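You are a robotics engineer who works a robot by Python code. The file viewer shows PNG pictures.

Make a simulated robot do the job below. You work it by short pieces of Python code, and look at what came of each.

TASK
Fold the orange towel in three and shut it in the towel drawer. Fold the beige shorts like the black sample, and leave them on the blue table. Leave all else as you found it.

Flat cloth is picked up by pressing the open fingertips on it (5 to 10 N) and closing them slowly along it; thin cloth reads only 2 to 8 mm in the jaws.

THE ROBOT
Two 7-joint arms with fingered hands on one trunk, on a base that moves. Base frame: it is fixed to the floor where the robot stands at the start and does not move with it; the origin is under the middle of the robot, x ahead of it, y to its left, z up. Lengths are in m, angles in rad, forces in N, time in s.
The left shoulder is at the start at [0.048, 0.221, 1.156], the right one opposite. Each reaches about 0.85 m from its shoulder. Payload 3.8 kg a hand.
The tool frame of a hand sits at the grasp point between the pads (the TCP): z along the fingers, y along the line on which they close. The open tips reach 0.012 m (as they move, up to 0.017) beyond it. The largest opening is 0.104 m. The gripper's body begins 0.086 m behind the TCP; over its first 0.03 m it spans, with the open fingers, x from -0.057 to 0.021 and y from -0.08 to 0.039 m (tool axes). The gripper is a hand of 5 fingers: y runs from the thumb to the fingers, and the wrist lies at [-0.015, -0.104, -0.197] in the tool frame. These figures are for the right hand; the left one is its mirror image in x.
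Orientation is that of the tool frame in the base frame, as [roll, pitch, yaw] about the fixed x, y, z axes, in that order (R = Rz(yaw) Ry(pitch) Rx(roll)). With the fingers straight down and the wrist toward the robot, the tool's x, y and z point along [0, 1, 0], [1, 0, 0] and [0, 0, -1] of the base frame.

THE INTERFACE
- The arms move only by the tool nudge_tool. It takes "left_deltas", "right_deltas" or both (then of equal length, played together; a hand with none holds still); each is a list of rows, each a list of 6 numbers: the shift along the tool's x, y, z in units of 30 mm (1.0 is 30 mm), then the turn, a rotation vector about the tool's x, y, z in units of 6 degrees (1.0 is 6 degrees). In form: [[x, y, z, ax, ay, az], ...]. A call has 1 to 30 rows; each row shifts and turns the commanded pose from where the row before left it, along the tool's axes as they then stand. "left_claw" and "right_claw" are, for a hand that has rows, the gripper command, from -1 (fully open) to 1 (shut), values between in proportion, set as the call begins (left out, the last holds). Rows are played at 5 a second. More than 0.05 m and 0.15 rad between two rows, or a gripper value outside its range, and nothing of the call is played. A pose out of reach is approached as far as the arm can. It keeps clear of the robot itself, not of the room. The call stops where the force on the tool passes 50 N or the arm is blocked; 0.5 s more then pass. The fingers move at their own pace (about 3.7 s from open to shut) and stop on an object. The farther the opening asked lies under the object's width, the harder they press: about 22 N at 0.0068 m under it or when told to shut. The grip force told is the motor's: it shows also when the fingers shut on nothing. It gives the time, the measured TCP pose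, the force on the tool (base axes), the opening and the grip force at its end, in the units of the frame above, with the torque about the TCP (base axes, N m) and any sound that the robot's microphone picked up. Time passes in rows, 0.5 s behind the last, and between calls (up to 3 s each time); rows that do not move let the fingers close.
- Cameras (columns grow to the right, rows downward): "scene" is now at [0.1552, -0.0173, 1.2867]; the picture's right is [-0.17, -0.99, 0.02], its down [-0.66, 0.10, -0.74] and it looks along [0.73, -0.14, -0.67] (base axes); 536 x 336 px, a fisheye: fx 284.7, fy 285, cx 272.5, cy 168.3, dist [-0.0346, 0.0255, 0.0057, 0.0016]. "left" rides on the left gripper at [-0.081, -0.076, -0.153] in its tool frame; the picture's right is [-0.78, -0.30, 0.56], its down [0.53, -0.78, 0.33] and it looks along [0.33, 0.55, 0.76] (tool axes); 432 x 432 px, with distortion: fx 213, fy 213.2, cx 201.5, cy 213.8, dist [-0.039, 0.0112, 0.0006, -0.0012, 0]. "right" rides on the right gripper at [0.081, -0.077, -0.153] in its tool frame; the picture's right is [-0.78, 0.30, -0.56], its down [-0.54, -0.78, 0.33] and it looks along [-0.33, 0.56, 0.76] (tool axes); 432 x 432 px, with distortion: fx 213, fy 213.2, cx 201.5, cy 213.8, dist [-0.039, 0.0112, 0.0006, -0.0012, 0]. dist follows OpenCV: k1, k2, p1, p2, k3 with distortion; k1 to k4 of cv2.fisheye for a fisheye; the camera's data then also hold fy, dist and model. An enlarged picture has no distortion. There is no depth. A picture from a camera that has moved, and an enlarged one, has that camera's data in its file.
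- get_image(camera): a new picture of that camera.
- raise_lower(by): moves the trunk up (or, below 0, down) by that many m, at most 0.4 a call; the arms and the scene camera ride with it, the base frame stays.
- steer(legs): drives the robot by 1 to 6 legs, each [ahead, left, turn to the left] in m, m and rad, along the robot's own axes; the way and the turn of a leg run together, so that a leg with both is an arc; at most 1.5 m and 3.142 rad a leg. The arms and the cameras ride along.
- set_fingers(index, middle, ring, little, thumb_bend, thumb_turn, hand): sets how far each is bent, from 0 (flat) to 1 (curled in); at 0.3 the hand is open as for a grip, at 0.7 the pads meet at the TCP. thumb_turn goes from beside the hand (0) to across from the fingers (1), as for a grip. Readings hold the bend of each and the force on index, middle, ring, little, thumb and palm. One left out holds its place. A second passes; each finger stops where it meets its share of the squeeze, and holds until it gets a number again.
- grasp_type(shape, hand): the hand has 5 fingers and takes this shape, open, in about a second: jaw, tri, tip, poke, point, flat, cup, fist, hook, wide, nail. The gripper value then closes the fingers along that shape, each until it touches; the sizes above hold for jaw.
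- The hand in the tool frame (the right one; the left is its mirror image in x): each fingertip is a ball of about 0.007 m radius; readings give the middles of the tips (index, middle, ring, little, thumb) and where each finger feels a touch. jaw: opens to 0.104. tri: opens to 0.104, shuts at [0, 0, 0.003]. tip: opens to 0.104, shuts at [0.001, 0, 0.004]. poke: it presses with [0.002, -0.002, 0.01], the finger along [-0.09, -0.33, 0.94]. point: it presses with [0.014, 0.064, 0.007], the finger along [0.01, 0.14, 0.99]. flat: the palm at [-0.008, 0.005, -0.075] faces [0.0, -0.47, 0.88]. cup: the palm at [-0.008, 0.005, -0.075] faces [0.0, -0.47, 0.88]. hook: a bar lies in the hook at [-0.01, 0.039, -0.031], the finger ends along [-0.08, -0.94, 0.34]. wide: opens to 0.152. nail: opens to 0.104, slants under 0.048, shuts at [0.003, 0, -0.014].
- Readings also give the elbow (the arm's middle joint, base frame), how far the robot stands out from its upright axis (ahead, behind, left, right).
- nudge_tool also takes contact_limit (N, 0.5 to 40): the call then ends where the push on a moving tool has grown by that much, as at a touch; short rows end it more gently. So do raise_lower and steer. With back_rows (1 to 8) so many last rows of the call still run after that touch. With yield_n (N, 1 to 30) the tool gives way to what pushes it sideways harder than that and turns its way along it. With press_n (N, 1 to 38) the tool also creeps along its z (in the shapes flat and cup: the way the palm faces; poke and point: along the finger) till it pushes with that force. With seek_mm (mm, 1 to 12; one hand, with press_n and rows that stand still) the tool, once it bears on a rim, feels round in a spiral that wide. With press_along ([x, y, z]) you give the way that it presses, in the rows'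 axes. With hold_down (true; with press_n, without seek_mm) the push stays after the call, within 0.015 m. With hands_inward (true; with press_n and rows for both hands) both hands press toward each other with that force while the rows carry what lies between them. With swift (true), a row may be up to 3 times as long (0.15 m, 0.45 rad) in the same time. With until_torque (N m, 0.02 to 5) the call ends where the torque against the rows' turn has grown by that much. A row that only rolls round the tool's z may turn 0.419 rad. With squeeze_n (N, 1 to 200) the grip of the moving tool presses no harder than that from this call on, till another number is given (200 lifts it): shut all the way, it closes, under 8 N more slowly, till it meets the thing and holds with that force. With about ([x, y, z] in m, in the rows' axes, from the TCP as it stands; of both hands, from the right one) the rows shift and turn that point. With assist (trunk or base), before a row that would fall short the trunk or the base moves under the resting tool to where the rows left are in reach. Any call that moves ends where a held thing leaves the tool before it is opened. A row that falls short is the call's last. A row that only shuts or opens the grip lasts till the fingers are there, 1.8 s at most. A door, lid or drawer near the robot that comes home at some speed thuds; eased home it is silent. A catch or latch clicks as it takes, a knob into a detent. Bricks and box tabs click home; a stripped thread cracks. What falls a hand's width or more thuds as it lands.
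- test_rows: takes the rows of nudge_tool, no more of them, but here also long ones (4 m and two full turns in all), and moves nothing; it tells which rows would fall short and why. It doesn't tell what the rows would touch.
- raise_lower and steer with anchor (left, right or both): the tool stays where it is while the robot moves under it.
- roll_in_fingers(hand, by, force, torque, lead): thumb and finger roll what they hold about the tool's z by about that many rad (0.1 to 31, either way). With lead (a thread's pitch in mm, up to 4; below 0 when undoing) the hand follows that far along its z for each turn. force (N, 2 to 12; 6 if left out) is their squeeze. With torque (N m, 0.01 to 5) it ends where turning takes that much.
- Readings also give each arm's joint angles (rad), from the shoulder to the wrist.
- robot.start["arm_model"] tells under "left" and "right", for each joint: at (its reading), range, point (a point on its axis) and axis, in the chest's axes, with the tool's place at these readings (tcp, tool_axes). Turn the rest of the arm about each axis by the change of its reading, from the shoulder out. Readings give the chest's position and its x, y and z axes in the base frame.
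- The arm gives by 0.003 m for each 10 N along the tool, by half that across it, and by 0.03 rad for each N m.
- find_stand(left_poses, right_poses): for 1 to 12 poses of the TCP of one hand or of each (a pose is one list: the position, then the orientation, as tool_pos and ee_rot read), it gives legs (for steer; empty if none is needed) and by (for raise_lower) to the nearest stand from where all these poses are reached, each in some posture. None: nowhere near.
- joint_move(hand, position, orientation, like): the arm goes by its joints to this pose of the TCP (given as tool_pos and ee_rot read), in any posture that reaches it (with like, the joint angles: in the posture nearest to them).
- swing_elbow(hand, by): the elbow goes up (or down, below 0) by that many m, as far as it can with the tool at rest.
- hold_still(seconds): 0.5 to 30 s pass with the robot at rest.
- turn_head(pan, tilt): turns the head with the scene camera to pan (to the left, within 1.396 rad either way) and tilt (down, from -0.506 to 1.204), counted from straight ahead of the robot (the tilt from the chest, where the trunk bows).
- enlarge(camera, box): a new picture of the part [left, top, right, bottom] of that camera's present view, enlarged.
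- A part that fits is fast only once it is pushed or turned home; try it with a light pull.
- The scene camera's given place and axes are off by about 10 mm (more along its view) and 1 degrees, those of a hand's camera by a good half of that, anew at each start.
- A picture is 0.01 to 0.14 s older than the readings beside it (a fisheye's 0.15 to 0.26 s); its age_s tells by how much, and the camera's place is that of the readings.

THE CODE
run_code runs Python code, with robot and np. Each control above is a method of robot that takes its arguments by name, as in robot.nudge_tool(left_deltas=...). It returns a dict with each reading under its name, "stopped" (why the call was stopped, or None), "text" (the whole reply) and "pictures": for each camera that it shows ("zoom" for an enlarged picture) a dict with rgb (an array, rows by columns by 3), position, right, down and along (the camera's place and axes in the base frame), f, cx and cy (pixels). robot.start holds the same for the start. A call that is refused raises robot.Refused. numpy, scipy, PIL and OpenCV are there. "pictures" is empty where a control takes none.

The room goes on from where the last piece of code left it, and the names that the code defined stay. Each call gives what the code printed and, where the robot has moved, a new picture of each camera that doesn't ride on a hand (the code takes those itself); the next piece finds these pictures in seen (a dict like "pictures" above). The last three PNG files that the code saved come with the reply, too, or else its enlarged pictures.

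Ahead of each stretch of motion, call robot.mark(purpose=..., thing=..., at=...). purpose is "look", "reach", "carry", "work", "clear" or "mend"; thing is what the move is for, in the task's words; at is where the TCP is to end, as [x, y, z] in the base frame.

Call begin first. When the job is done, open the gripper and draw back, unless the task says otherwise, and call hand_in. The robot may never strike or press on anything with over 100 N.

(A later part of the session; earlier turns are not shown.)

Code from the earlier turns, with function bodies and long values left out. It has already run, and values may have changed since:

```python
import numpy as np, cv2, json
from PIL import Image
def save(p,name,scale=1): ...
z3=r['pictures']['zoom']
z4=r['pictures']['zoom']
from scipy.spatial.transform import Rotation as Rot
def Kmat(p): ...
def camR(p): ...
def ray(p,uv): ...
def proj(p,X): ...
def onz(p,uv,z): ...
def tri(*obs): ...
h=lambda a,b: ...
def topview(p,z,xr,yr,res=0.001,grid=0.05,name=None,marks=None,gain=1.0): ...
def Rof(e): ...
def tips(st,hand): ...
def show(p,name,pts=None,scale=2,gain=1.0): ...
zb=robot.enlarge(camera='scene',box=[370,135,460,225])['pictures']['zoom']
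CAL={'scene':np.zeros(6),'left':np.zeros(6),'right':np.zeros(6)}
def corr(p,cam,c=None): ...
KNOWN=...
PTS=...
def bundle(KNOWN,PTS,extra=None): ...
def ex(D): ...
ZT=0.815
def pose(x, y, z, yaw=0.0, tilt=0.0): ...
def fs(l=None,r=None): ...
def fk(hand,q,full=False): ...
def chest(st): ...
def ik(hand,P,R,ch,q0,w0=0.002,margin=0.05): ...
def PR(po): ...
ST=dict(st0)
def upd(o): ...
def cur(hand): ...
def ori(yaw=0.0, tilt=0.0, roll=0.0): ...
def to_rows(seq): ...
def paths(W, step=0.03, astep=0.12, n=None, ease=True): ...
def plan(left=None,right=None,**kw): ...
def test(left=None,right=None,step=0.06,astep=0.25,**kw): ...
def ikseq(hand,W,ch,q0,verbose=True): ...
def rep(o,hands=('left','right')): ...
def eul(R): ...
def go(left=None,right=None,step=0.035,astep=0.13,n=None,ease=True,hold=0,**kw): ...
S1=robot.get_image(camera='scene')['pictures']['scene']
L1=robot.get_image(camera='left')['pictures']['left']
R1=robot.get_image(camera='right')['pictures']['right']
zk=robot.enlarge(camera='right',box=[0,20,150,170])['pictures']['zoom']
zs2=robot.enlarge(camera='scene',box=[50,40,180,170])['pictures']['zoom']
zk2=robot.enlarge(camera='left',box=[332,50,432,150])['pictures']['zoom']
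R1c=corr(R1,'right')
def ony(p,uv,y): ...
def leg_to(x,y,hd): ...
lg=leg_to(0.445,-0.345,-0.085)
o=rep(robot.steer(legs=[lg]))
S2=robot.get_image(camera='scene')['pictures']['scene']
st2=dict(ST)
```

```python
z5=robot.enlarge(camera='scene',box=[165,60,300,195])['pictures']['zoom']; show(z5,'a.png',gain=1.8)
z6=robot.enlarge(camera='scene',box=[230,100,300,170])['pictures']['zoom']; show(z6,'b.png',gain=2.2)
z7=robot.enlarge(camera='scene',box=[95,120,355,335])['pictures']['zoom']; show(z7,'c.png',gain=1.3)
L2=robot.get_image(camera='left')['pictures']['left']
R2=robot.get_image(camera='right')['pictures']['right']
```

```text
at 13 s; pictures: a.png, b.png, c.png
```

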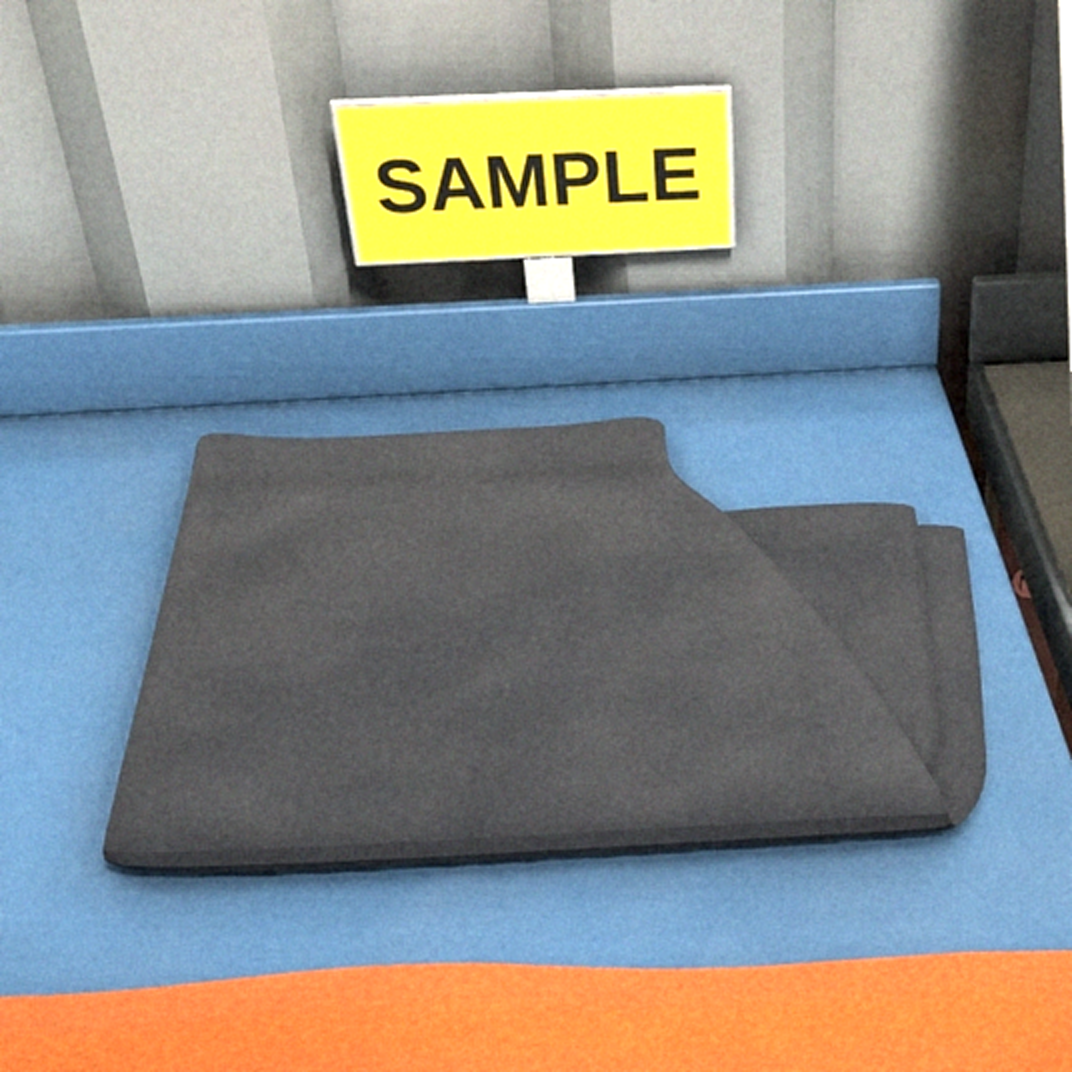

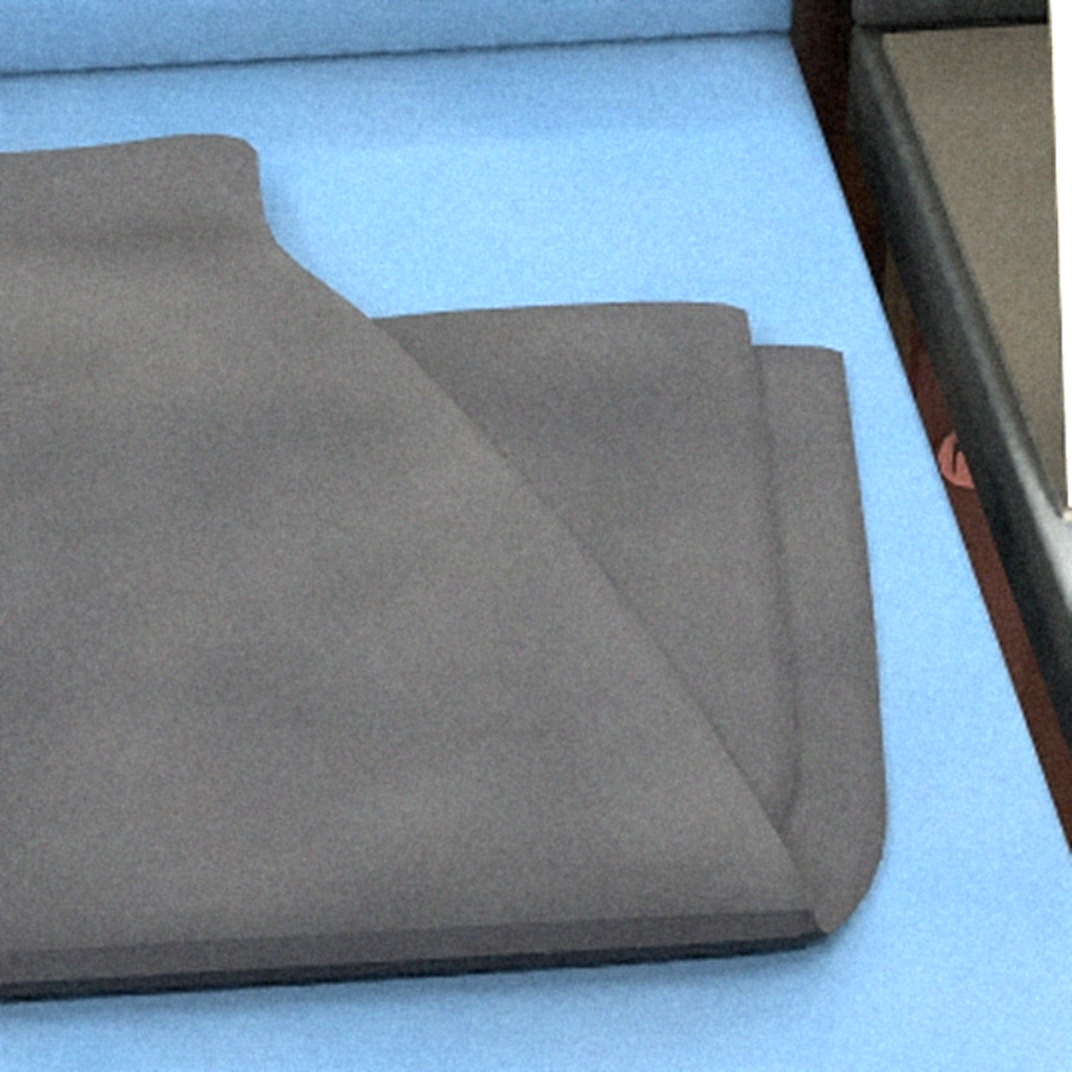

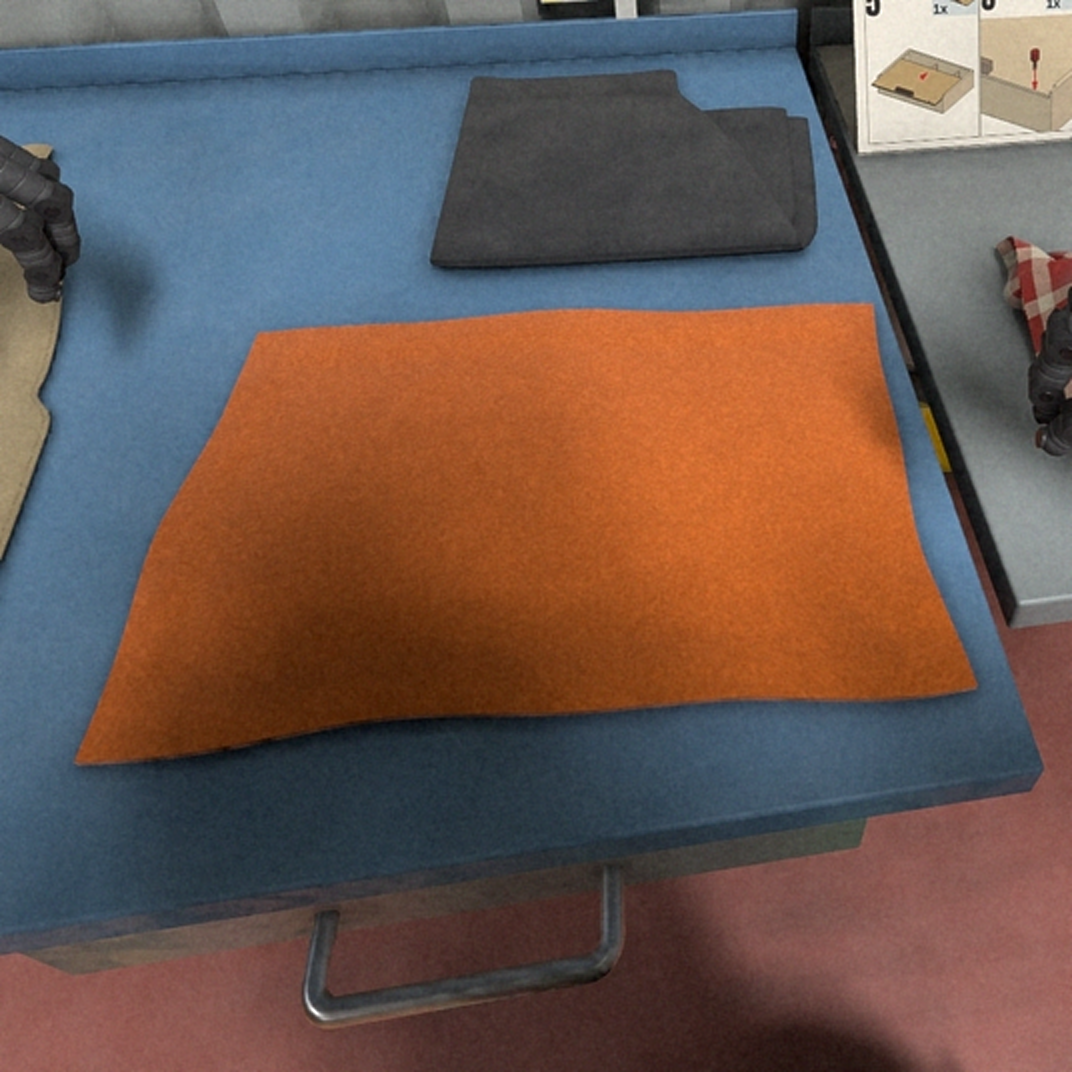

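```python
show(L2,'a.png',gain=1.4); show(R2,'b.png',gain=1.3)
zl=robot.enlarge(camera='left',box=[0,20,140,160])['pictures']['zoom']; show(zl,'c.png',gain=2.2)
```

```text
at 13 s; pictures: a.png, b.png, c.png
```

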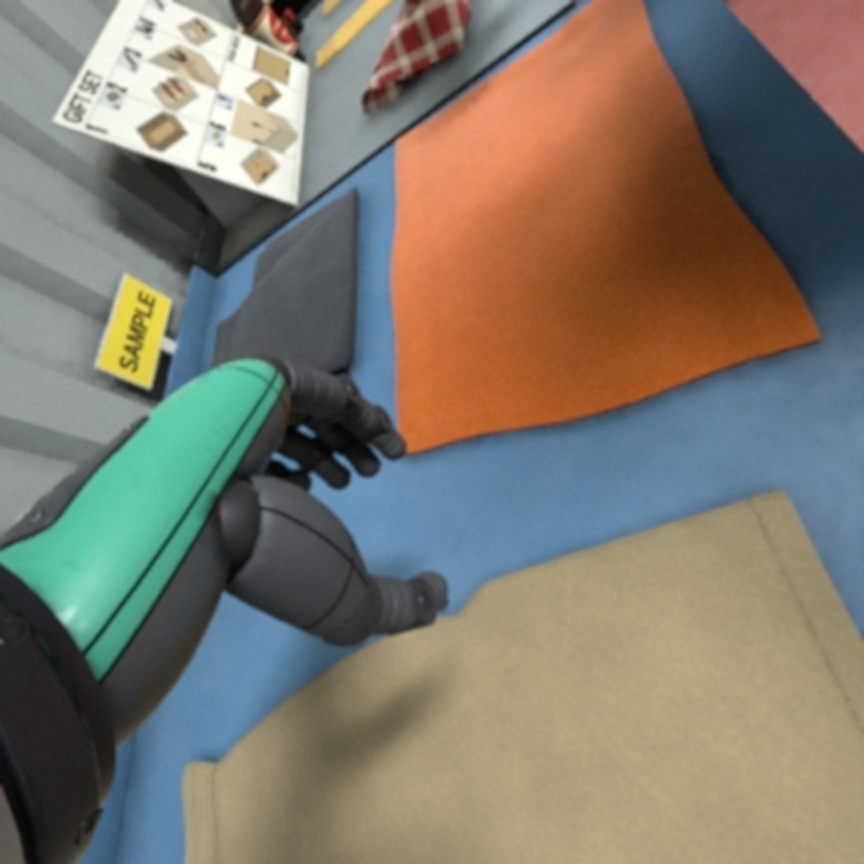

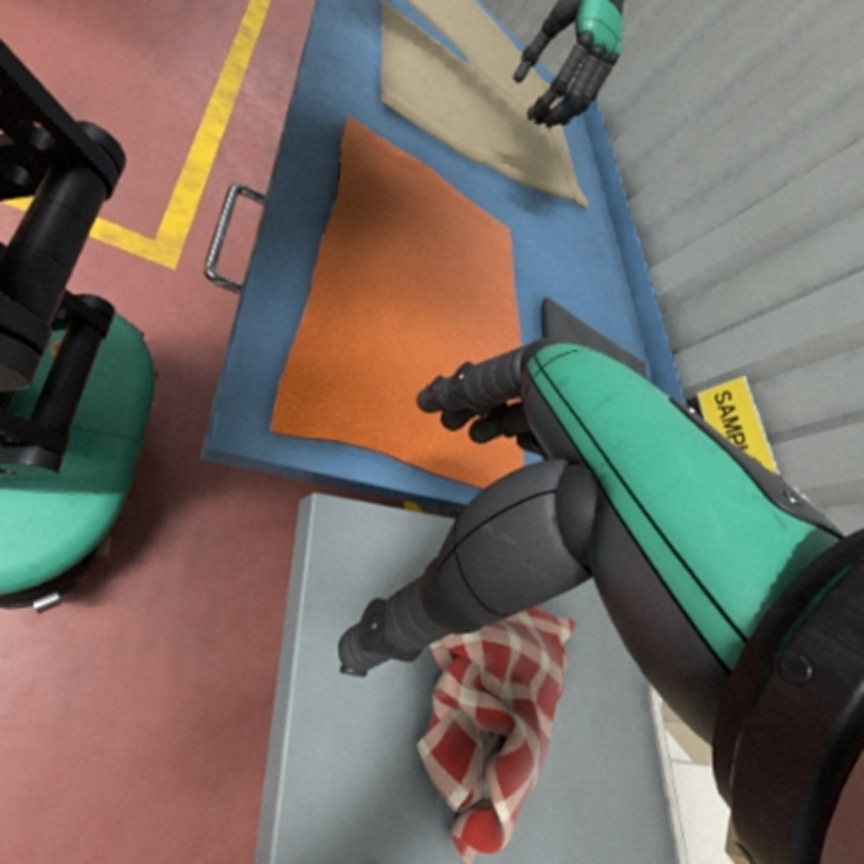

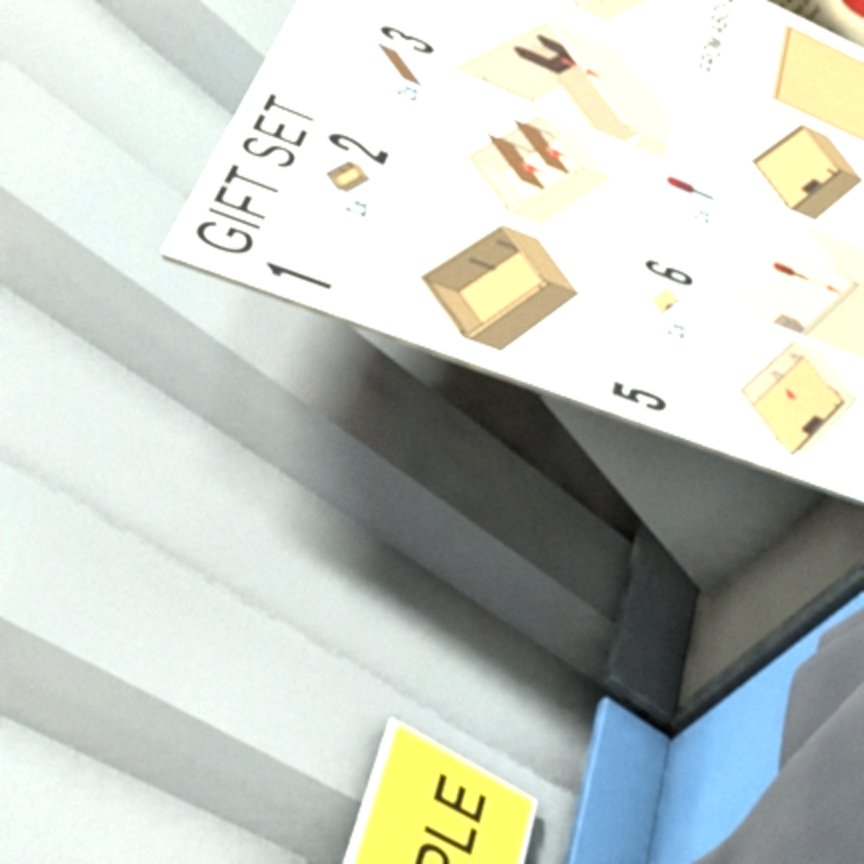

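```python
PTS['NL']+=[('scene',z7,h(76,764)),('left',L2,h(820,338)),('right',R2,h(347,117)),('left',L1,h(274,265))]
PTS['FL']+=[('scene',z7,h(257,333)),('right',R2,h(511,230)),('left',L1,h(174,324))]
PTS['FR']+=[('scene',z7,h(874,305)),('left',L2,h(396,142))]
PTS['NR']=[('scene',zb,h(342,62)),('scene',z7,h(977,686)),('right',R2,h(271,431))]
PTS['tFR']=[('scene',zb,h(449,146)),('scene',z7,h(1044,768)),('right',R2,h(204,453))]
PTS['signTL']+=[('scene',z5,h(331,101)),('left',L2,h(95,367))]
PTS['signTR']+=[('scene',z5,h(732,86)),('left',zl,h(392,718))]
PTS['signBR']+=[('scene',z5,h(735,247)),('left',zl,h(537,800))]
PTS['backR']+=[('scene',z5,h(939,280)),('left',zl,h(605,700))]
PTS['cardTL']+=[('left',zl,h(163,256)),('scene',S2,h(593,53))]
PTS['cardBL']+=[('left',L2,h(297,205)),('scene',z7,h(859,152))]
PTS['floorY']+=[('left',L1,h(577,559)),('right',R1,h(324,426)),('right',R2,h(176,268))]
PTS['hemR']+=[('left',L2,h(783,490)),('right',R2,h(383,102))]
PTS['backB']=[('scene',z4,h(794,417)),('scene',z5,h(938,365)),('left',zl,h(670,738))]
PTS['s_waistR']=[('scene',z4,h(530,441)),('scene',z5,h(663,424)),('left',L2,h(218,324))]
PTS['s_waistL']=[('scene',z4,h(78,438)),('scene',z5,h(201,436))]
PTS['s_hem1']=[('scene',z4,h(811,518)),('scene',z5,h(914,507)),('left',L2,h(259,258))]
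PTS['s_hem2']=[('scene',z4,h(861,536)),('scene',z5,h(963,528))]
PTS['s_foldR']=[('scene',z4,h(915,712)),('scene',z5,h(951,814)),('left',L2,h(355,189))]
PTS['s_foldL']=[('scene',z4,h(140,699)),('scene',z5,h(105,852)),('right',R2,h(547,298))]
tl2=tips(st2,'left'); tr2=tips(st2,'right')
KNOWN+=[('right',R2,h(520,75),tl2[4])][:0]
def ex(D): return [(D['NL'][2]-D['FL'][2])/0.002,(D['NL'][2]-D['FR'][2])/0.002,(D['NL'][2]-D['NR'][2])/0.002,D['floorY'][2]/0.003,(D['backL'][2]-D['backR'][2])/0.002,(D['signTL'][2]-D['signTR'][2])/0.002,(D['backB'][2]-D['tFR'][2])/0.001]
D,s=bundle(KNOWN,PTS,ex)
print(CAL,s.cost)
for n in D: print(n,D[n],tri(*[(corr(p,c),uv) for c,p,uv in PTS[n]])[1])
print('handle L',tri((corr(z3,'scene'),(162,298)),(corr(z7,'scene'),h(318,1008)),(corr(R2,'right'),h(234,189))))
print('handle R',tri((corr(z3,'scene'),(292,296)),(corr(z7,'scene'),h(608,962)),(corr(R2,'right'),h(210,274))))
```

```text
{'scene': array([-0.0003,  0.0159,  0.0047, -0.0072, -0.0038, -0.0066]), 'left': array([ 0.0026, -0.0019, -0.0038,  0.0006, -0.0088, -0.0091]), 'right': array([-0.0004, -0.0007,  0.0053, -0.0078, -0.0103, -0.0016])} 33.02770116133103
NL [ 0.8062 -0.1163  0.8214] [0.002  0.0008 0.0035 0.0004 0.0005 0.003  0.0007]
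FL [ 1.0737 -0.1529  0.8216] [0.0021 0.003  0.0037 0.0009 0.0019 0.0019]
FR [ 1.0109 -0.5688  0.8218] [0.0014 0.0058 0.0035 0.0019]
dBL [ 0.7587 -0.0705  0.6964] [0.001  0.0016 0.0022]
lBL [ 0.7418 -0.2225  0.758 ] [0.0011 0.0012 0.0021]
lBR [ 0.7299 -0.3198  0.7611] [0.0009 0.0009]
hemR [ 0.8568 -0.0462  0.8211] [0.0022 0.004  0.0019 0.0012]
backL [1.4801 0.5392 0.8577] [0.0016 0.0016]
signTL [ 1.4158 -0.3689  0.9455] [0.0015 0.0021 0.0005 0.0008]
signTR [ 1.4022 -0.5273  0.9458] [0.0008 0.0008 0.0004 0.0006]
signBR [ 1.4007 -0.5272  0.877 ] [0.001  0.0004 0.0007 0.0003]
backR [ 1.392  -0.6155  0.8571] [0.0008 0.0022 0.0019 0.0011]
cardTL [ 1.3423 -0.6321  1.081 ] [0.0002 0.0009 0.0004 0.0012]
cardBL [ 1.1889 -0.6167  0.8234] [0.0005 0.0027 0.0011 0.0024]
floorY [ 0.6761  0.2316 -0.0001] [0.0007 0.0018 0.0056 0.0029 0.0026]
NR [ 0.7442 -0.5321  0.8227] [0.0004 0.0002 0.0003]
tFR [ 0.7034 -0.5502  0.8167] [0.0021 0.0007 0.0028]
backB [ 1.391  -0.6178  0.8168] [0.0005 0.0006 0.0005]
s_waistR [ 1.3567 -0.4858  0.8231] [0.0007 0.0014 0.001 ]
s_waistL [ 1.3817 -0.2961  0.8232] [0.0007 0.0007]
s_hem1 [ 1.2773 -0.5768  0.818 ] [0.0016 0.0011 0.0009]
s_hem2 [ 1.2579 -0.5917  0.8185] [0.0004 0.0004]
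s_foldR [ 1.0798 -0.5361  0.8269] [0.0004 0.0002 0.0006]
s_foldL [ 1.1189 -0.2648  0.8276] [0.0001 0.0004 0.0004]
handle L (array([ 0.71  , -0.2023,  0.7278]), array([0.0043, 0.0007, 0.004 ]))
handle R (array([ 0.6957, -0.3369,  0.731 ]), array([0.0004, 0.0007, 0.0005]))
at 13 s; pictures: none, as the robot has not moved
```

```python
ZT=0.8167
TH=-0.142; TC=np.array([0.909,-0.3425]); U=np.array([np.cos(TH),np.sin(TH)]); V=np.array([-np.sin(TH),np.cos(TH)])
def tw(a,b,z): return np.r_[TC+a*U+b*V,z]
def ab(P): P=np.array(P)[...,:2]-TC; return np.stack([P@U,P@V],-1)
def frameview(p,z,ar,br,res=0.0008,name=None,gain=1.3,f=None,grid=0.05,marks=None):
    f=f or tw
    A,B=np.meshgrid(np.arange(ar[1],ar[0],-res),np.arange(br[1],br[0],-res),indexing='ij')
    o=f(0,0,z); ea=f(1,0,z)-o; eb=f(0,1,z)-o
    P=o+A.reshape(-1,1)*ea+B.reshape(-1,1)*eb
    uv=proj(p,P).astype(np.float32)
    raw=cv2.remap(np.array(p['rgb']).astype(np.uint8),uv[:,0].reshape(A.shape),uv[:,1].reshape(A.shape),cv2.INTER_CUBIC)
    img=np.clip(raw.astype(float)*gain,0,255).astype(np.uint8).copy(); ov=img.copy()
    for g in np.arange(np.ceil(ar[0]/grid)*grid,ar[1],grid):
        r_=int(round((ar[1]-g)/res)); cv2.line(ov,(0,r_),(img.shape[1],r_),(255,255,255),1)
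        for im in (img,ov): cv2.putText(im,'%.2f'%g,(2,r_-2),0,0.4,(255,255,0),1)
    for g in np.arange(np.ceil(br[0]/grid)*grid,br[1],grid):
        c_=int(round((br[1]-g)/res)); cv2.line(ov,(c_,0),(c_,img.shape[0]),(255,255,255),1)
        for im in (img,ov): cv2.putText(im,'%.2f'%g,(c_+2,12),0,0.4,(255,255,0),1)
    img=cv2.addWeighted(img,0.78,ov,0.22,0)
    if marks is not None:
        for m in marks:
            m=np.array(m)-o; cv2.circle(img,(int(round((br[1]-m@eb)/res)),int(round((ar[1]-m@ea)/res))),4,(255,0,255),1)
    if name: Image.fromarray(img).save(name)
    return raw,A,B
def orange(raw): 
    r=raw.astype(float); return (r[...,0]>1.55*r[...,1])&(r[...,1]>1.3*r[...,2])&(r[...,0]>40)
for p,c in ((z7,'scene'),(L2,'left')):
    raw,A,B=frameview(corr(p,c),0.821,(-0.2,0.2),(-0.28,0.28),name='t0.png' if c=='scene' else 't1.png'); m=orange(raw)
    for a in (-0.1,0,0.09):
        i=np.argmin(abs(A[:,0]-a)); print(c,a,B[i][m[i]].max().round(4),B[i][m[i]].min().round(4))
YL=TH-np.pi/2; YR=TH+np.pi/2; T0=-0.019
Lw=[(tw(0.09,0.185,0.885),ori(YL,T0)),(tw(0.09,0.169,0.845),ori(YL,T0))]
Rw=[(tw(-0.10,0.14,0.885),ori(YR,T0)),(tw(-0.10,0.168,0.845),ori(YR,T0))]
fold=lambda a,Y,s:[(tw(a,0.169,0.83),ori(Y,T0)),(tw(a,0.13,0.875),ori(Y,s*0.1)),(tw(a,0.07,0.895),ori(Y,s*0.25)),(tw(a,0.0,0.85),ori(Y,s*0.45))]
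print(test(Lw+fold(0.09,YL,-1),Rw+fold(-0.10,YR,1)))
```

```text
scene -0.1 0.2104 -0.2064
scene 0 0.2184 -0.2032
scene 0.09 0.2104 -0.2048
left -0.1 0.2096 -0.2104
left 0 0.2176 -0.2024
left 0.09 0.2096 -0.2032
every row is in reach
at 13 s; pictures: scene, t0.png, t1.png
```

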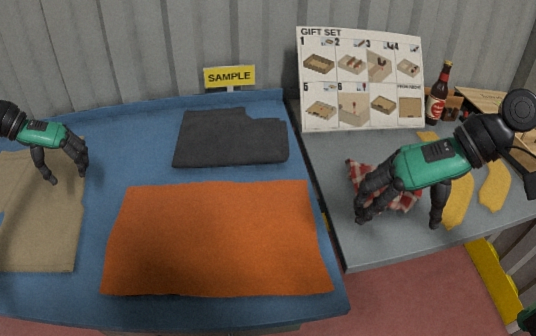

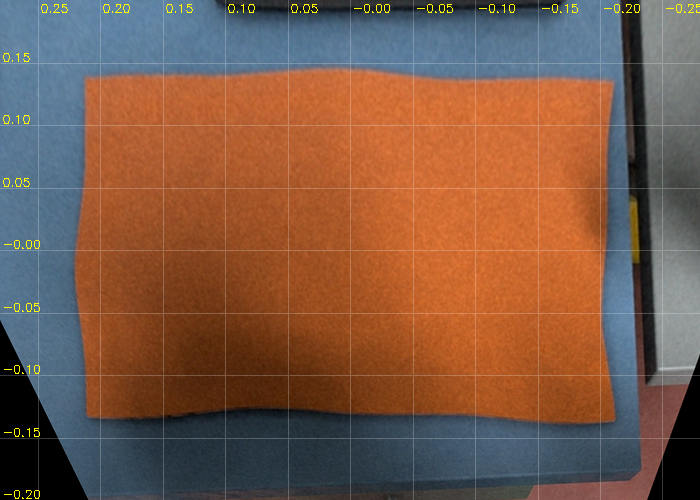

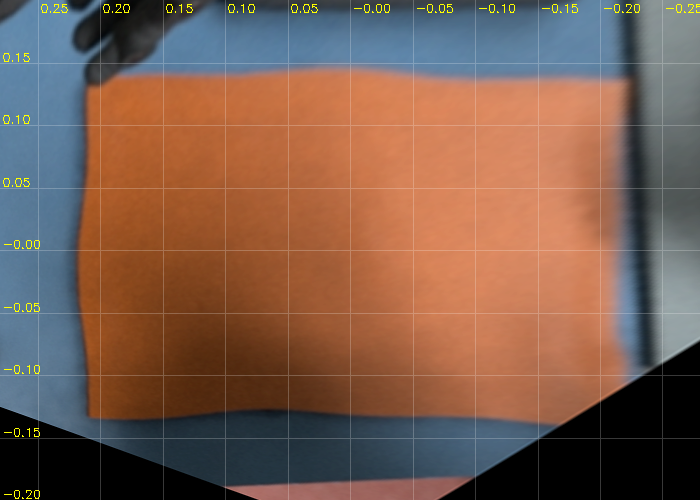

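```python
Lw=[(tw(0.09,0.19,0.88),ori(YL,T0)),(tw(0.09,0.168,0.843),ori(YL,T0))]
Rw=[(tw(-0.098,0.13,0.885),ori(YR,T0)),(tw(-0.098,0.168,0.843),ori(YR,T0))]
robot.mark(purpose='reach',thing='orange towel',at=[float(x) for x in tw(0.09,0.168,0.833)])
o=go(Lw,Rw,right_claw=-0.05)
def snap(names=('left','right'),gain=1.3):
    P={}
    for c in names:
        P[c]=robot.get_image(camera=c)['pictures'][c]; show(P[c],c+'.png',gain=gain)
    return P
P3=snap()
print(ab(tips(ST,'left')),ab(tips(ST,'right')),tips(ST,'left')[:,2],tips(ST,'right')[:,2])
```

```text
t 15.9 stopped: None
  left pos [1.0226, -0.1895, 0.8426] rot [-3.124, 0.002, -0.141] F [0.1, 0.0, 0.2] w 0.0544 grip 0.0 ff [0.1, 0.0, 0.1, 0.0, 0.1, 0.0]
  right pos [0.8367, -0.1622, 0.8433] rot [-3.121, 0.0, 3.0] F [-0.1, -0.3, -0.1] w 0.0546 grip 0.0 ff [0.0, 0.1, 0.0, 0.0, 0.1, 0.1]
   > left joints allow a turn about the tool's z of [0.873, -4.363]
   > right joints allow a turn about the tool's z of [1.745, -1.222]
[[0.0851 0.133 ]
 [0.1015 0.1336]
 [0.1186 0.1327]
 [0.1333 0.13  ]
 [0.0909 0.2024]] [[-0.1032  0.2032]
 [-0.0857  0.2021]
 [-0.07    0.2033]
 [-0.0538  0.2058]
 [-0.0969  0.1337]] [0.8382 0.838  0.8423 0.8535 0.8405] [0.8384 0.839  0.8426 0.8542 0.8407]
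at 16 s; pictures: scene, left.png, right.png
```

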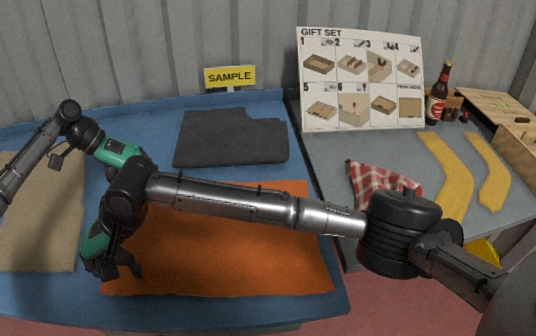

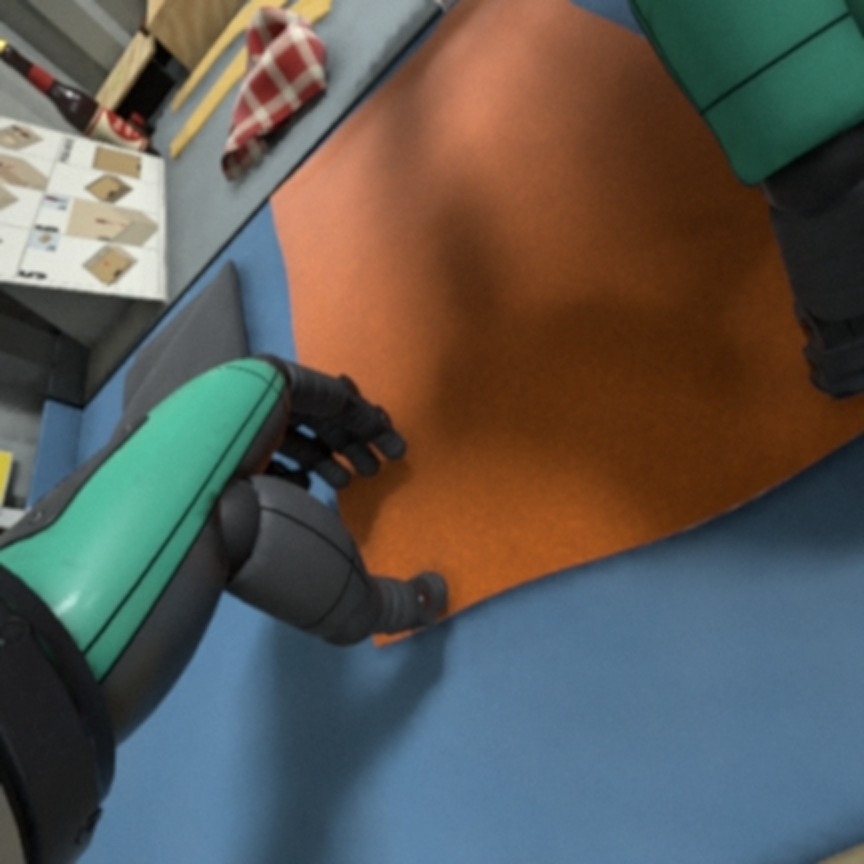

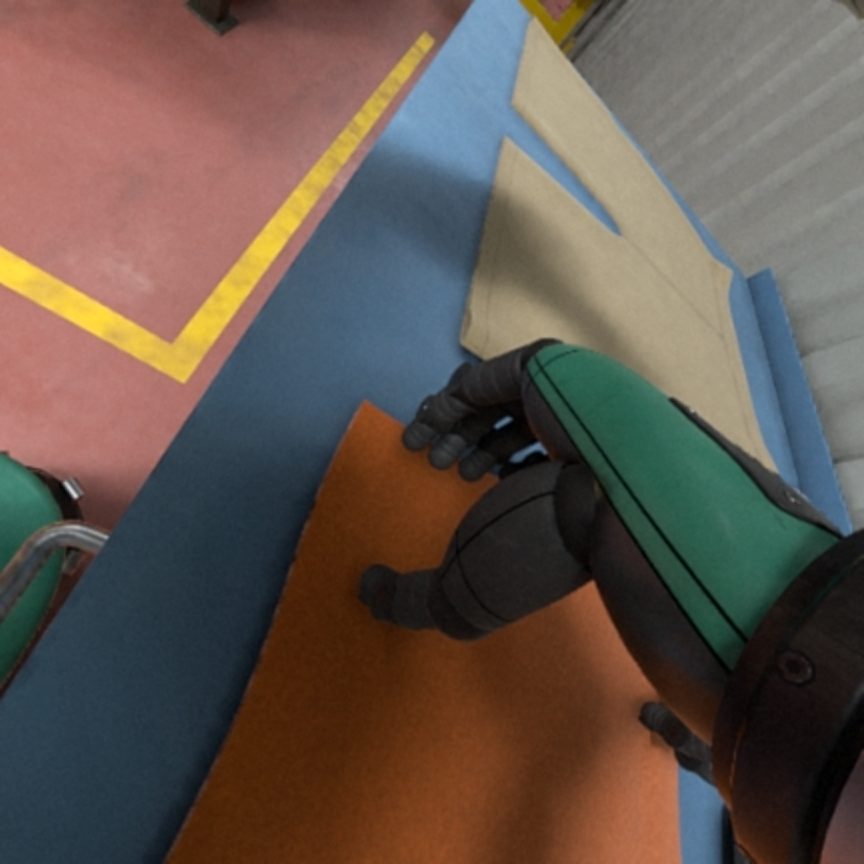

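```python
T0=0.017
robot.mark(purpose='work',thing='orange towel',at=[float(x) for x in tw(0.09,0.168,0.831)])
o=go([(tw(0.09,0.168,0.838),ori(YL,T0))],[(tw(-0.098,0.168,0.838),ori(YR,T0))],n=1,hold=6,press_n=7)
print(tips(ST,'left')[:,2],tips(ST,'right')[:,2])
print(o['text'][-600:])
```

```text
t 17.7 stopped: None
  left pos [1.0211, -0.1893, 0.8303] rot [3.128, -0.002, -0.139] F [-0.5, 0.4, 6.3] w 0.0548 grip 0.2 ff [0.0, 0.0, 0.0, 0.0, 0.0, 0.0]
  right pos [0.8352, -0.1626, 0.8364] rot [3.121, -0.002, 2.999] F [0.0, -1.0, 7.0] w 0.0546 grip 0.1 ff [0.0, 0.0, 0.0, 0.0, 0.1, 0.0]
   > left_mean force [-0.4, 0.15, 4.6]
   > right_mean force [0.03, -0.31, 7.12]
   > left joints allow a turn about the tool's z of [0.698, -4.363]
   > right joints allow a turn about the tool's z of [1.745, -1.222]
[0.827  0.8268 0.8312 0.8425 0.8271] [0.8341 0.8335 0.8371 0.8488 0.8324]
035, 0.0], [-0.0433, 0.0373, -0.0117], [-0.0002, -0.0345, 0.0033]]
right_joint angles: [1.108, 0.058, -1.33, 1.545, 1.065, -1.065, -0.157]
right_elbow: [0.7209, -0.5789, 0.998]
left joints allow a turn about the tool's z of: [0.698, -4.363]
right joints allow a turn about the tool's z of: [1.745, -1.222]
trunk travel left (down, up): [-0.233, 0.223]
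robot x, y, heading: [0.4431, -0.3484, -0.08]
stands out: [0.63, 0.38, 0.45, 0.35]
chest position: [0.4506, -0.3483, 1.1612]
chest axes: [[0.9885, -0.0773, -0.1301], [0.078, 0.997, 0.0004], [0.1297, -0.0105, 0.9915]]
head pan, tilt: [-0.171, 0.604]
at 18 s; pictures: scene
```

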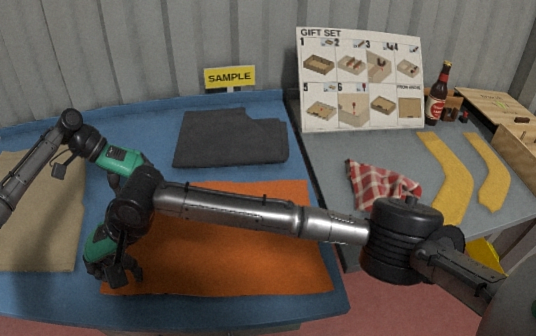

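```python
Z=[[0.]*6]
o=rep(robot.nudge_tool(left_deltas=Z*11,right_deltas=Z*11,left_claw=1,right_claw=1,press_n=7))
print(tips(ST,'left')[:,2],tips(ST,'right')[:,2],o['left_fingertips'],o['right_fingertips'])
P4=snap(gain=1.6)
```

```text
t 22.5 stopped: None
  left pos [1.0209, -0.1903, 0.8314] rot [3.124, 0.0, -0.14] F [-2.8, -0.3, 7.4] w 0.0 grip 21.5 ff [0.0, 0.1, 0.1, 0.0, 0.1, 0.0]
  right pos [0.836, -0.1629, 0.8373] rot [3.117, 0.002, 3.0] F [0.9, -0.6, 7.4] w 0.0 grip 22.1 ff [0.1, 0.1, 0.0, 0.1, 0.0, 0.0]
   > left_mean force [-2.27, -0.44, 7.08]
   > right_mean force [2.18, -0.31, 7.01]
   > left joints allow a turn about the tool's z of [0.873, -4.363]
   > right joints allow a turn about the tool's z of [1.745, -1.222]
[0.8262 0.8276 0.8302 0.8434 0.828 ] [0.8331 0.8337 0.836  0.8496 0.8338] [[-0.0081, 0.0053, 0.0053], [0.0111, 0.0042, 0.0039], [0.0269, 0.0009, 0.0012], [0.042, 0.0023, -0.012], [-0.0014, -0.0119, 0.0032]] [[0.007, 0.0023, 0.0042], [-0.0125, 0.0008, 0.0036], [-0.0273, -0.0009, 0.0013], [-0.0436, 0.0015, -0.0122], [0.0, -0.0141, 0.0032]]
at 23 s; pictures: scene, left.png, right.png
```

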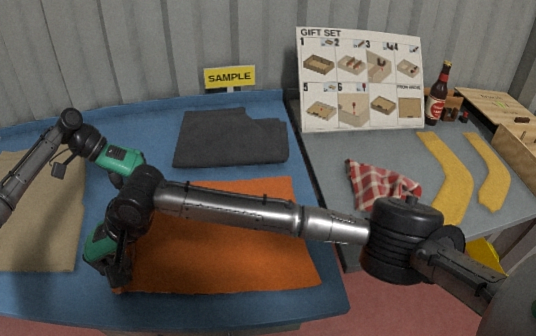

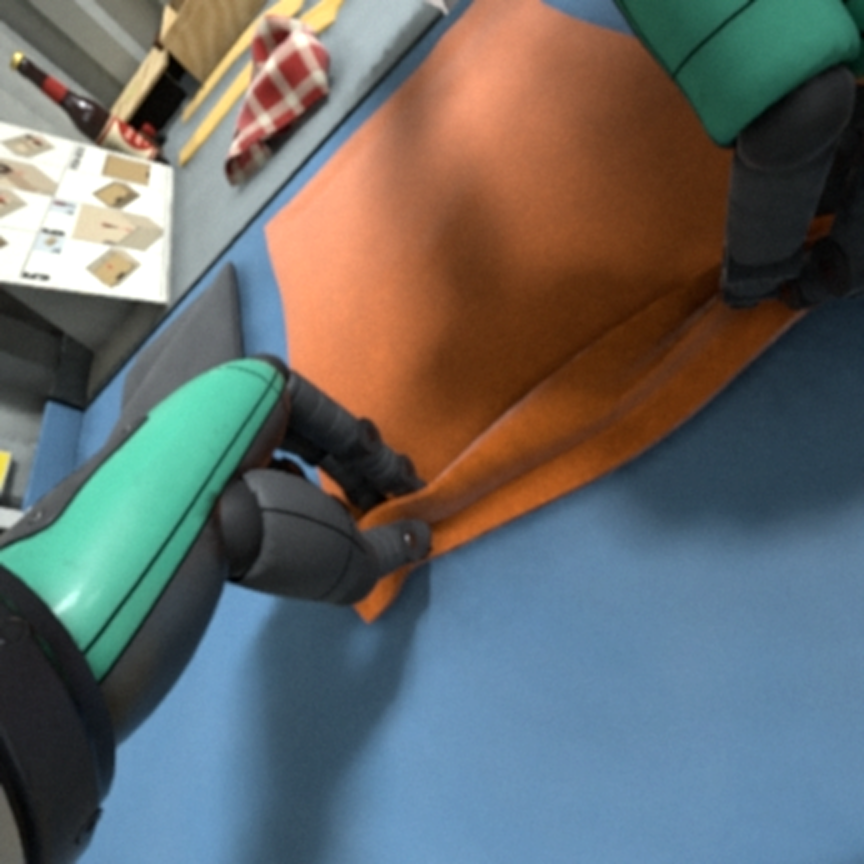

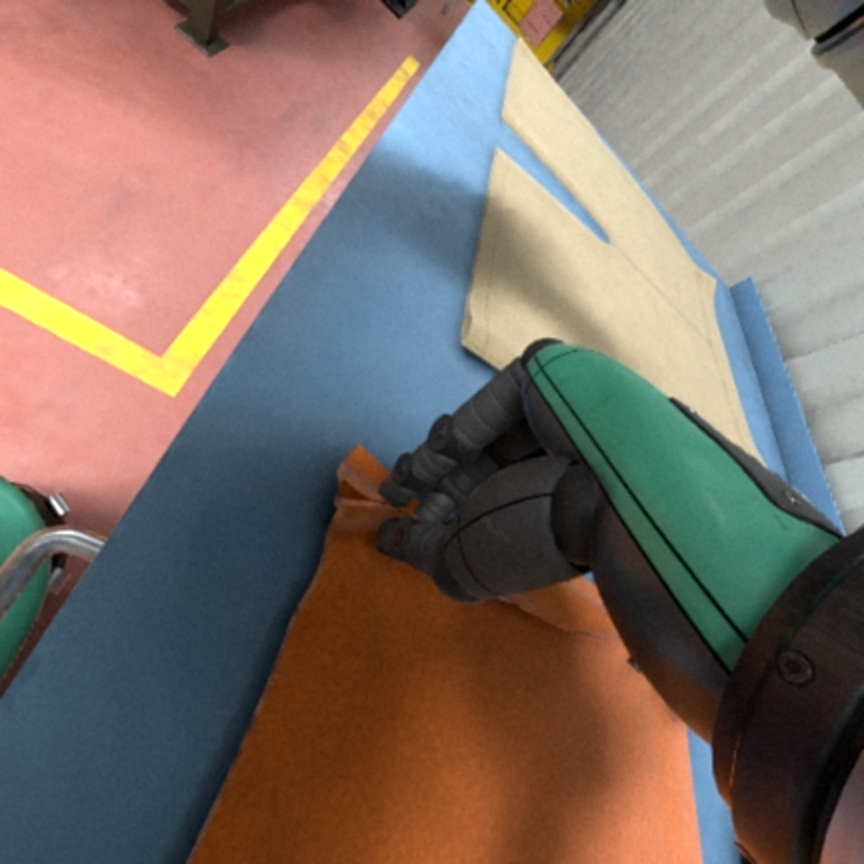

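```python
S4=robot.enlarge(camera='scene',box=[70,120,350,335])['pictures']['zoom']
frameview(corr(S4,'scene'),0.821,(-0.2,0.2),(-0.28,0.28),name='t0.png')
raw,A,B=frameview(corr(P4['left'],'left'),0.821,(-0.2,0.2),(-0.28,0.28),name='t1.png')
zz=robot.enlarge(camera='left',box=[160,130,400,330])['pictures']['zoom']; show(zz,'a.png',gain=2.0)
print(ab(tips(ST,'left')),ab(tips(ST,'right')))
```

```text
[[0.0811 0.1611]
 [0.1003 0.1623]
 [0.1161 0.1656]
 [0.1312 0.1645]
 [0.0878 0.1783]] [[-0.1047  0.1699]
 [-0.0852  0.1684]
 [-0.0704  0.1666]
 [-0.0541  0.1687]
 [-0.0977  0.1534]]
at 23 s; pictures: t0.png, t1.png, a.png
```

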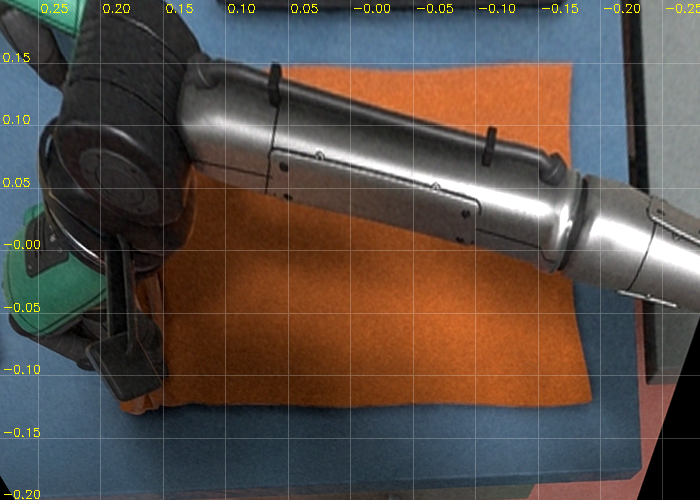

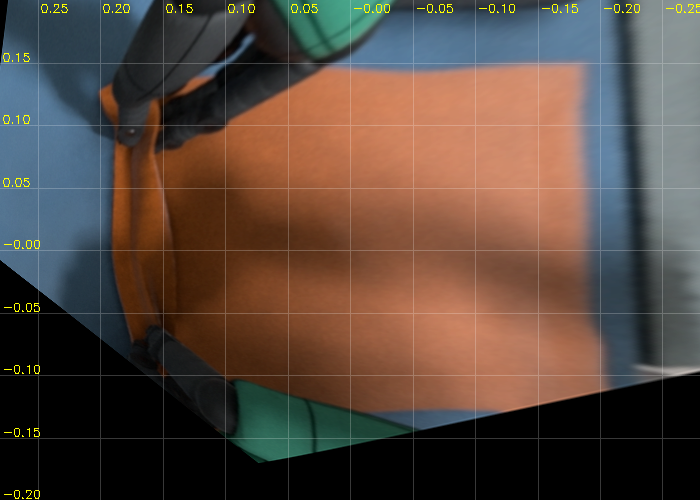

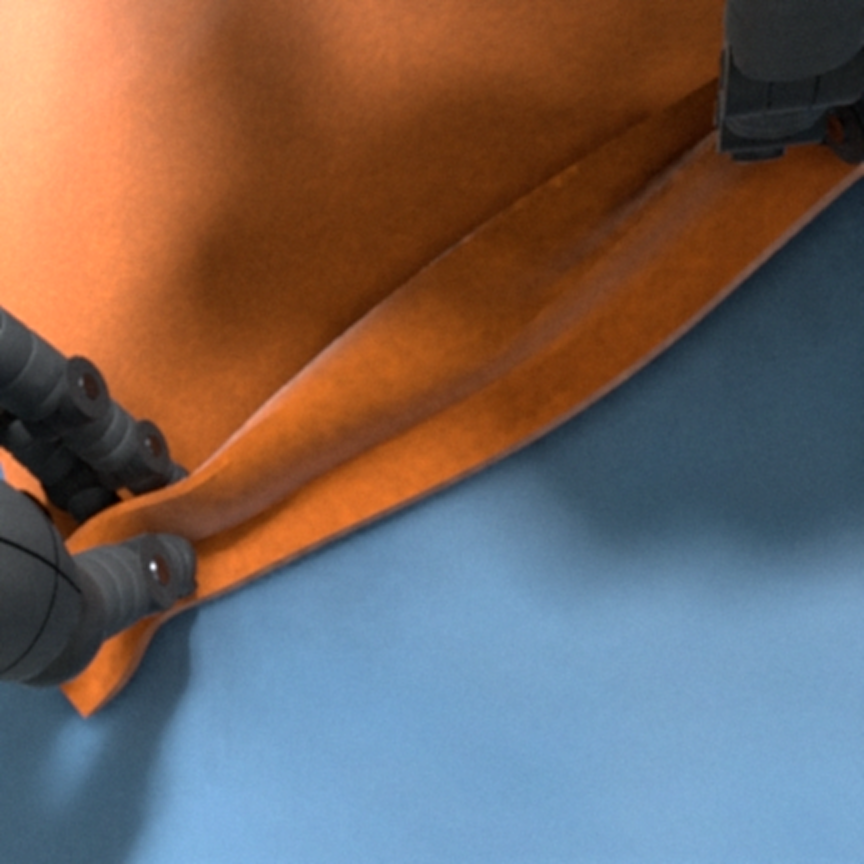

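```python
zl0,zr0=0.8314,0.8373
def arc(a,Y,s,z0,db,pts): return [(tw(a,b+db,z0+dz),ori(Y,T0+s*t)) for b,dz,t in pts]
pts=[(0.155,0.035,0.05),(0.125,0.068,0.15),(0.085,0.072,0.28),(0.05,0.05,0.4),(0.035,0.024,0.45)]
Lw=arc(0.092,YL,-1,zl0,0.002,pts); Rw=arc(-0.094,YR,1,zr0,0.0,pts)
robot.mark(purpose='work',thing='orange towel',at=[float(x) for x in Lw[-1][0]])
o=go(Lw,Rw,step=0.018)
P5=snap(gain=1.6)
```

```text
t 25.3 stopped: None
  left pos [1.0057, -0.3182, 0.8513] rot [-2.707, 0.0, -0.141] F [-1.1, 0.1, 0.0] w 0.0 grip 22.5 ff [0.1, 0.1, 0.0, 0.0, 0.0, 0.1]
  right pos [0.8206, -0.2944, 0.8578] rot [2.683, 0.002, 2.999] F [1.4, -0.2, 0.1] w 0.0 grip 21.8 ff [0.0, 0.0, 0.0, 0.0, 0.0, 0.0]
   > left joints allow a turn about the tool's z of [0.698, -2.269]
   > right joints allow a turn about the tool's z of [2.269, -2.967]
at 25 s; pictures: scene, left.png, right.png
```

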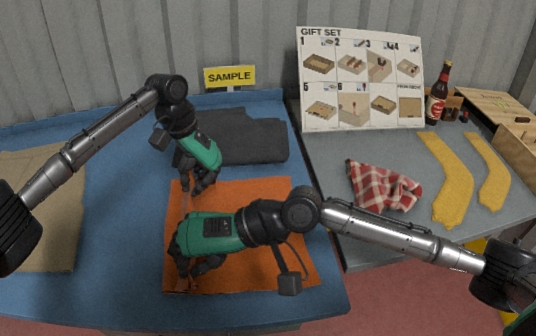

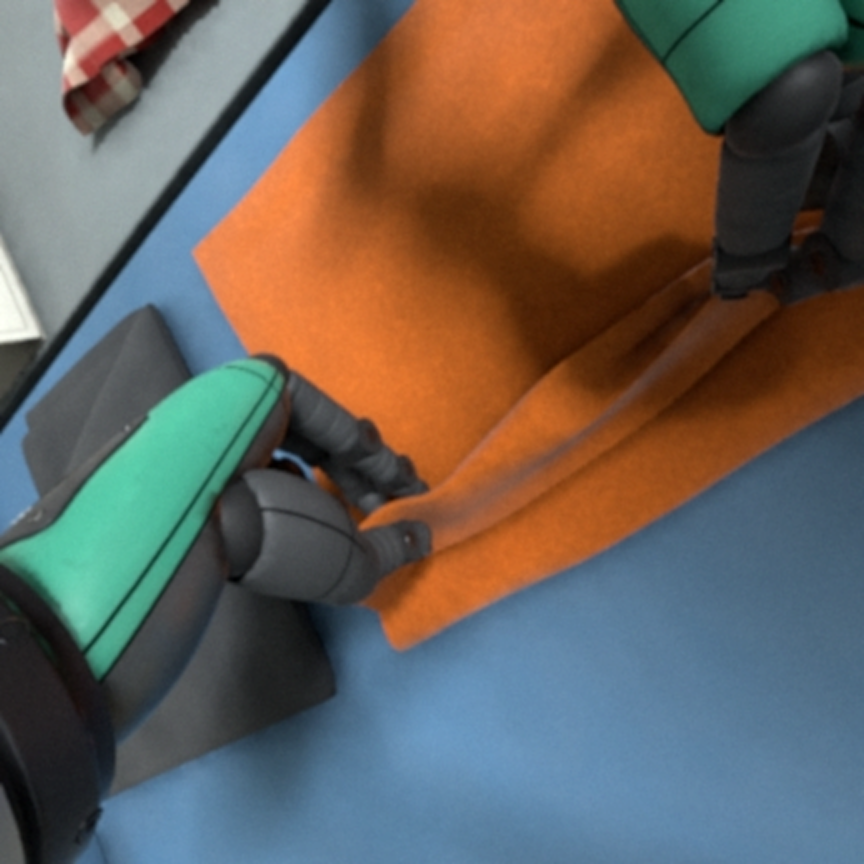

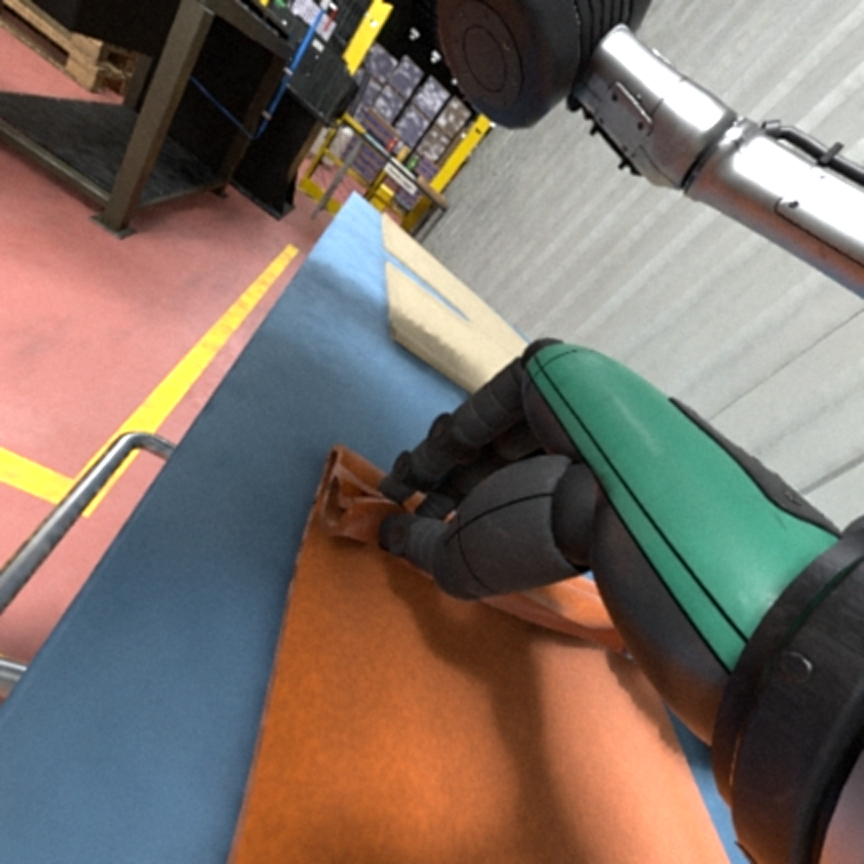

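```python
S5=robot.enlarge(camera='scene',box=[140,140,340,320])['pictures']['zoom']
frameview(corr(S5,'scene'),0.825,(-0.2,0.2),(-0.25,0.2),name='t0.png')
frameview(corr(P5['left'],'left'),0.825,(-0.2,0.2),(-0.25,0.2),name='t1.png')
zz=robot.enlarge(camera='right',box=[140,200,240,300])['pictures']['zoom']; show(zz,'a.png',gain=2.0)
print(ab(tips(ST,'left')),ab(tips(ST,'right')),tips(ST,'left')[:,2],tips(ST,'right')[:,2])
```

```text
[[0.0842 0.0352]
 [0.1039 0.0364]
 [0.1192 0.0375]
 [0.1343 0.0306]
 [0.0914 0.0512]] [[-0.1025  0.0398]
 [-0.0822  0.0385]
 [-0.0664  0.0359]
 [-0.0507  0.031 ]
 [-0.0936  0.0237]] [0.8443 0.8467 0.8498 0.8612 0.8531] [0.8562 0.8541 0.8576 0.8695 0.849 ]
at 25 s; pictures: t0.png, t1.png, a.png
```

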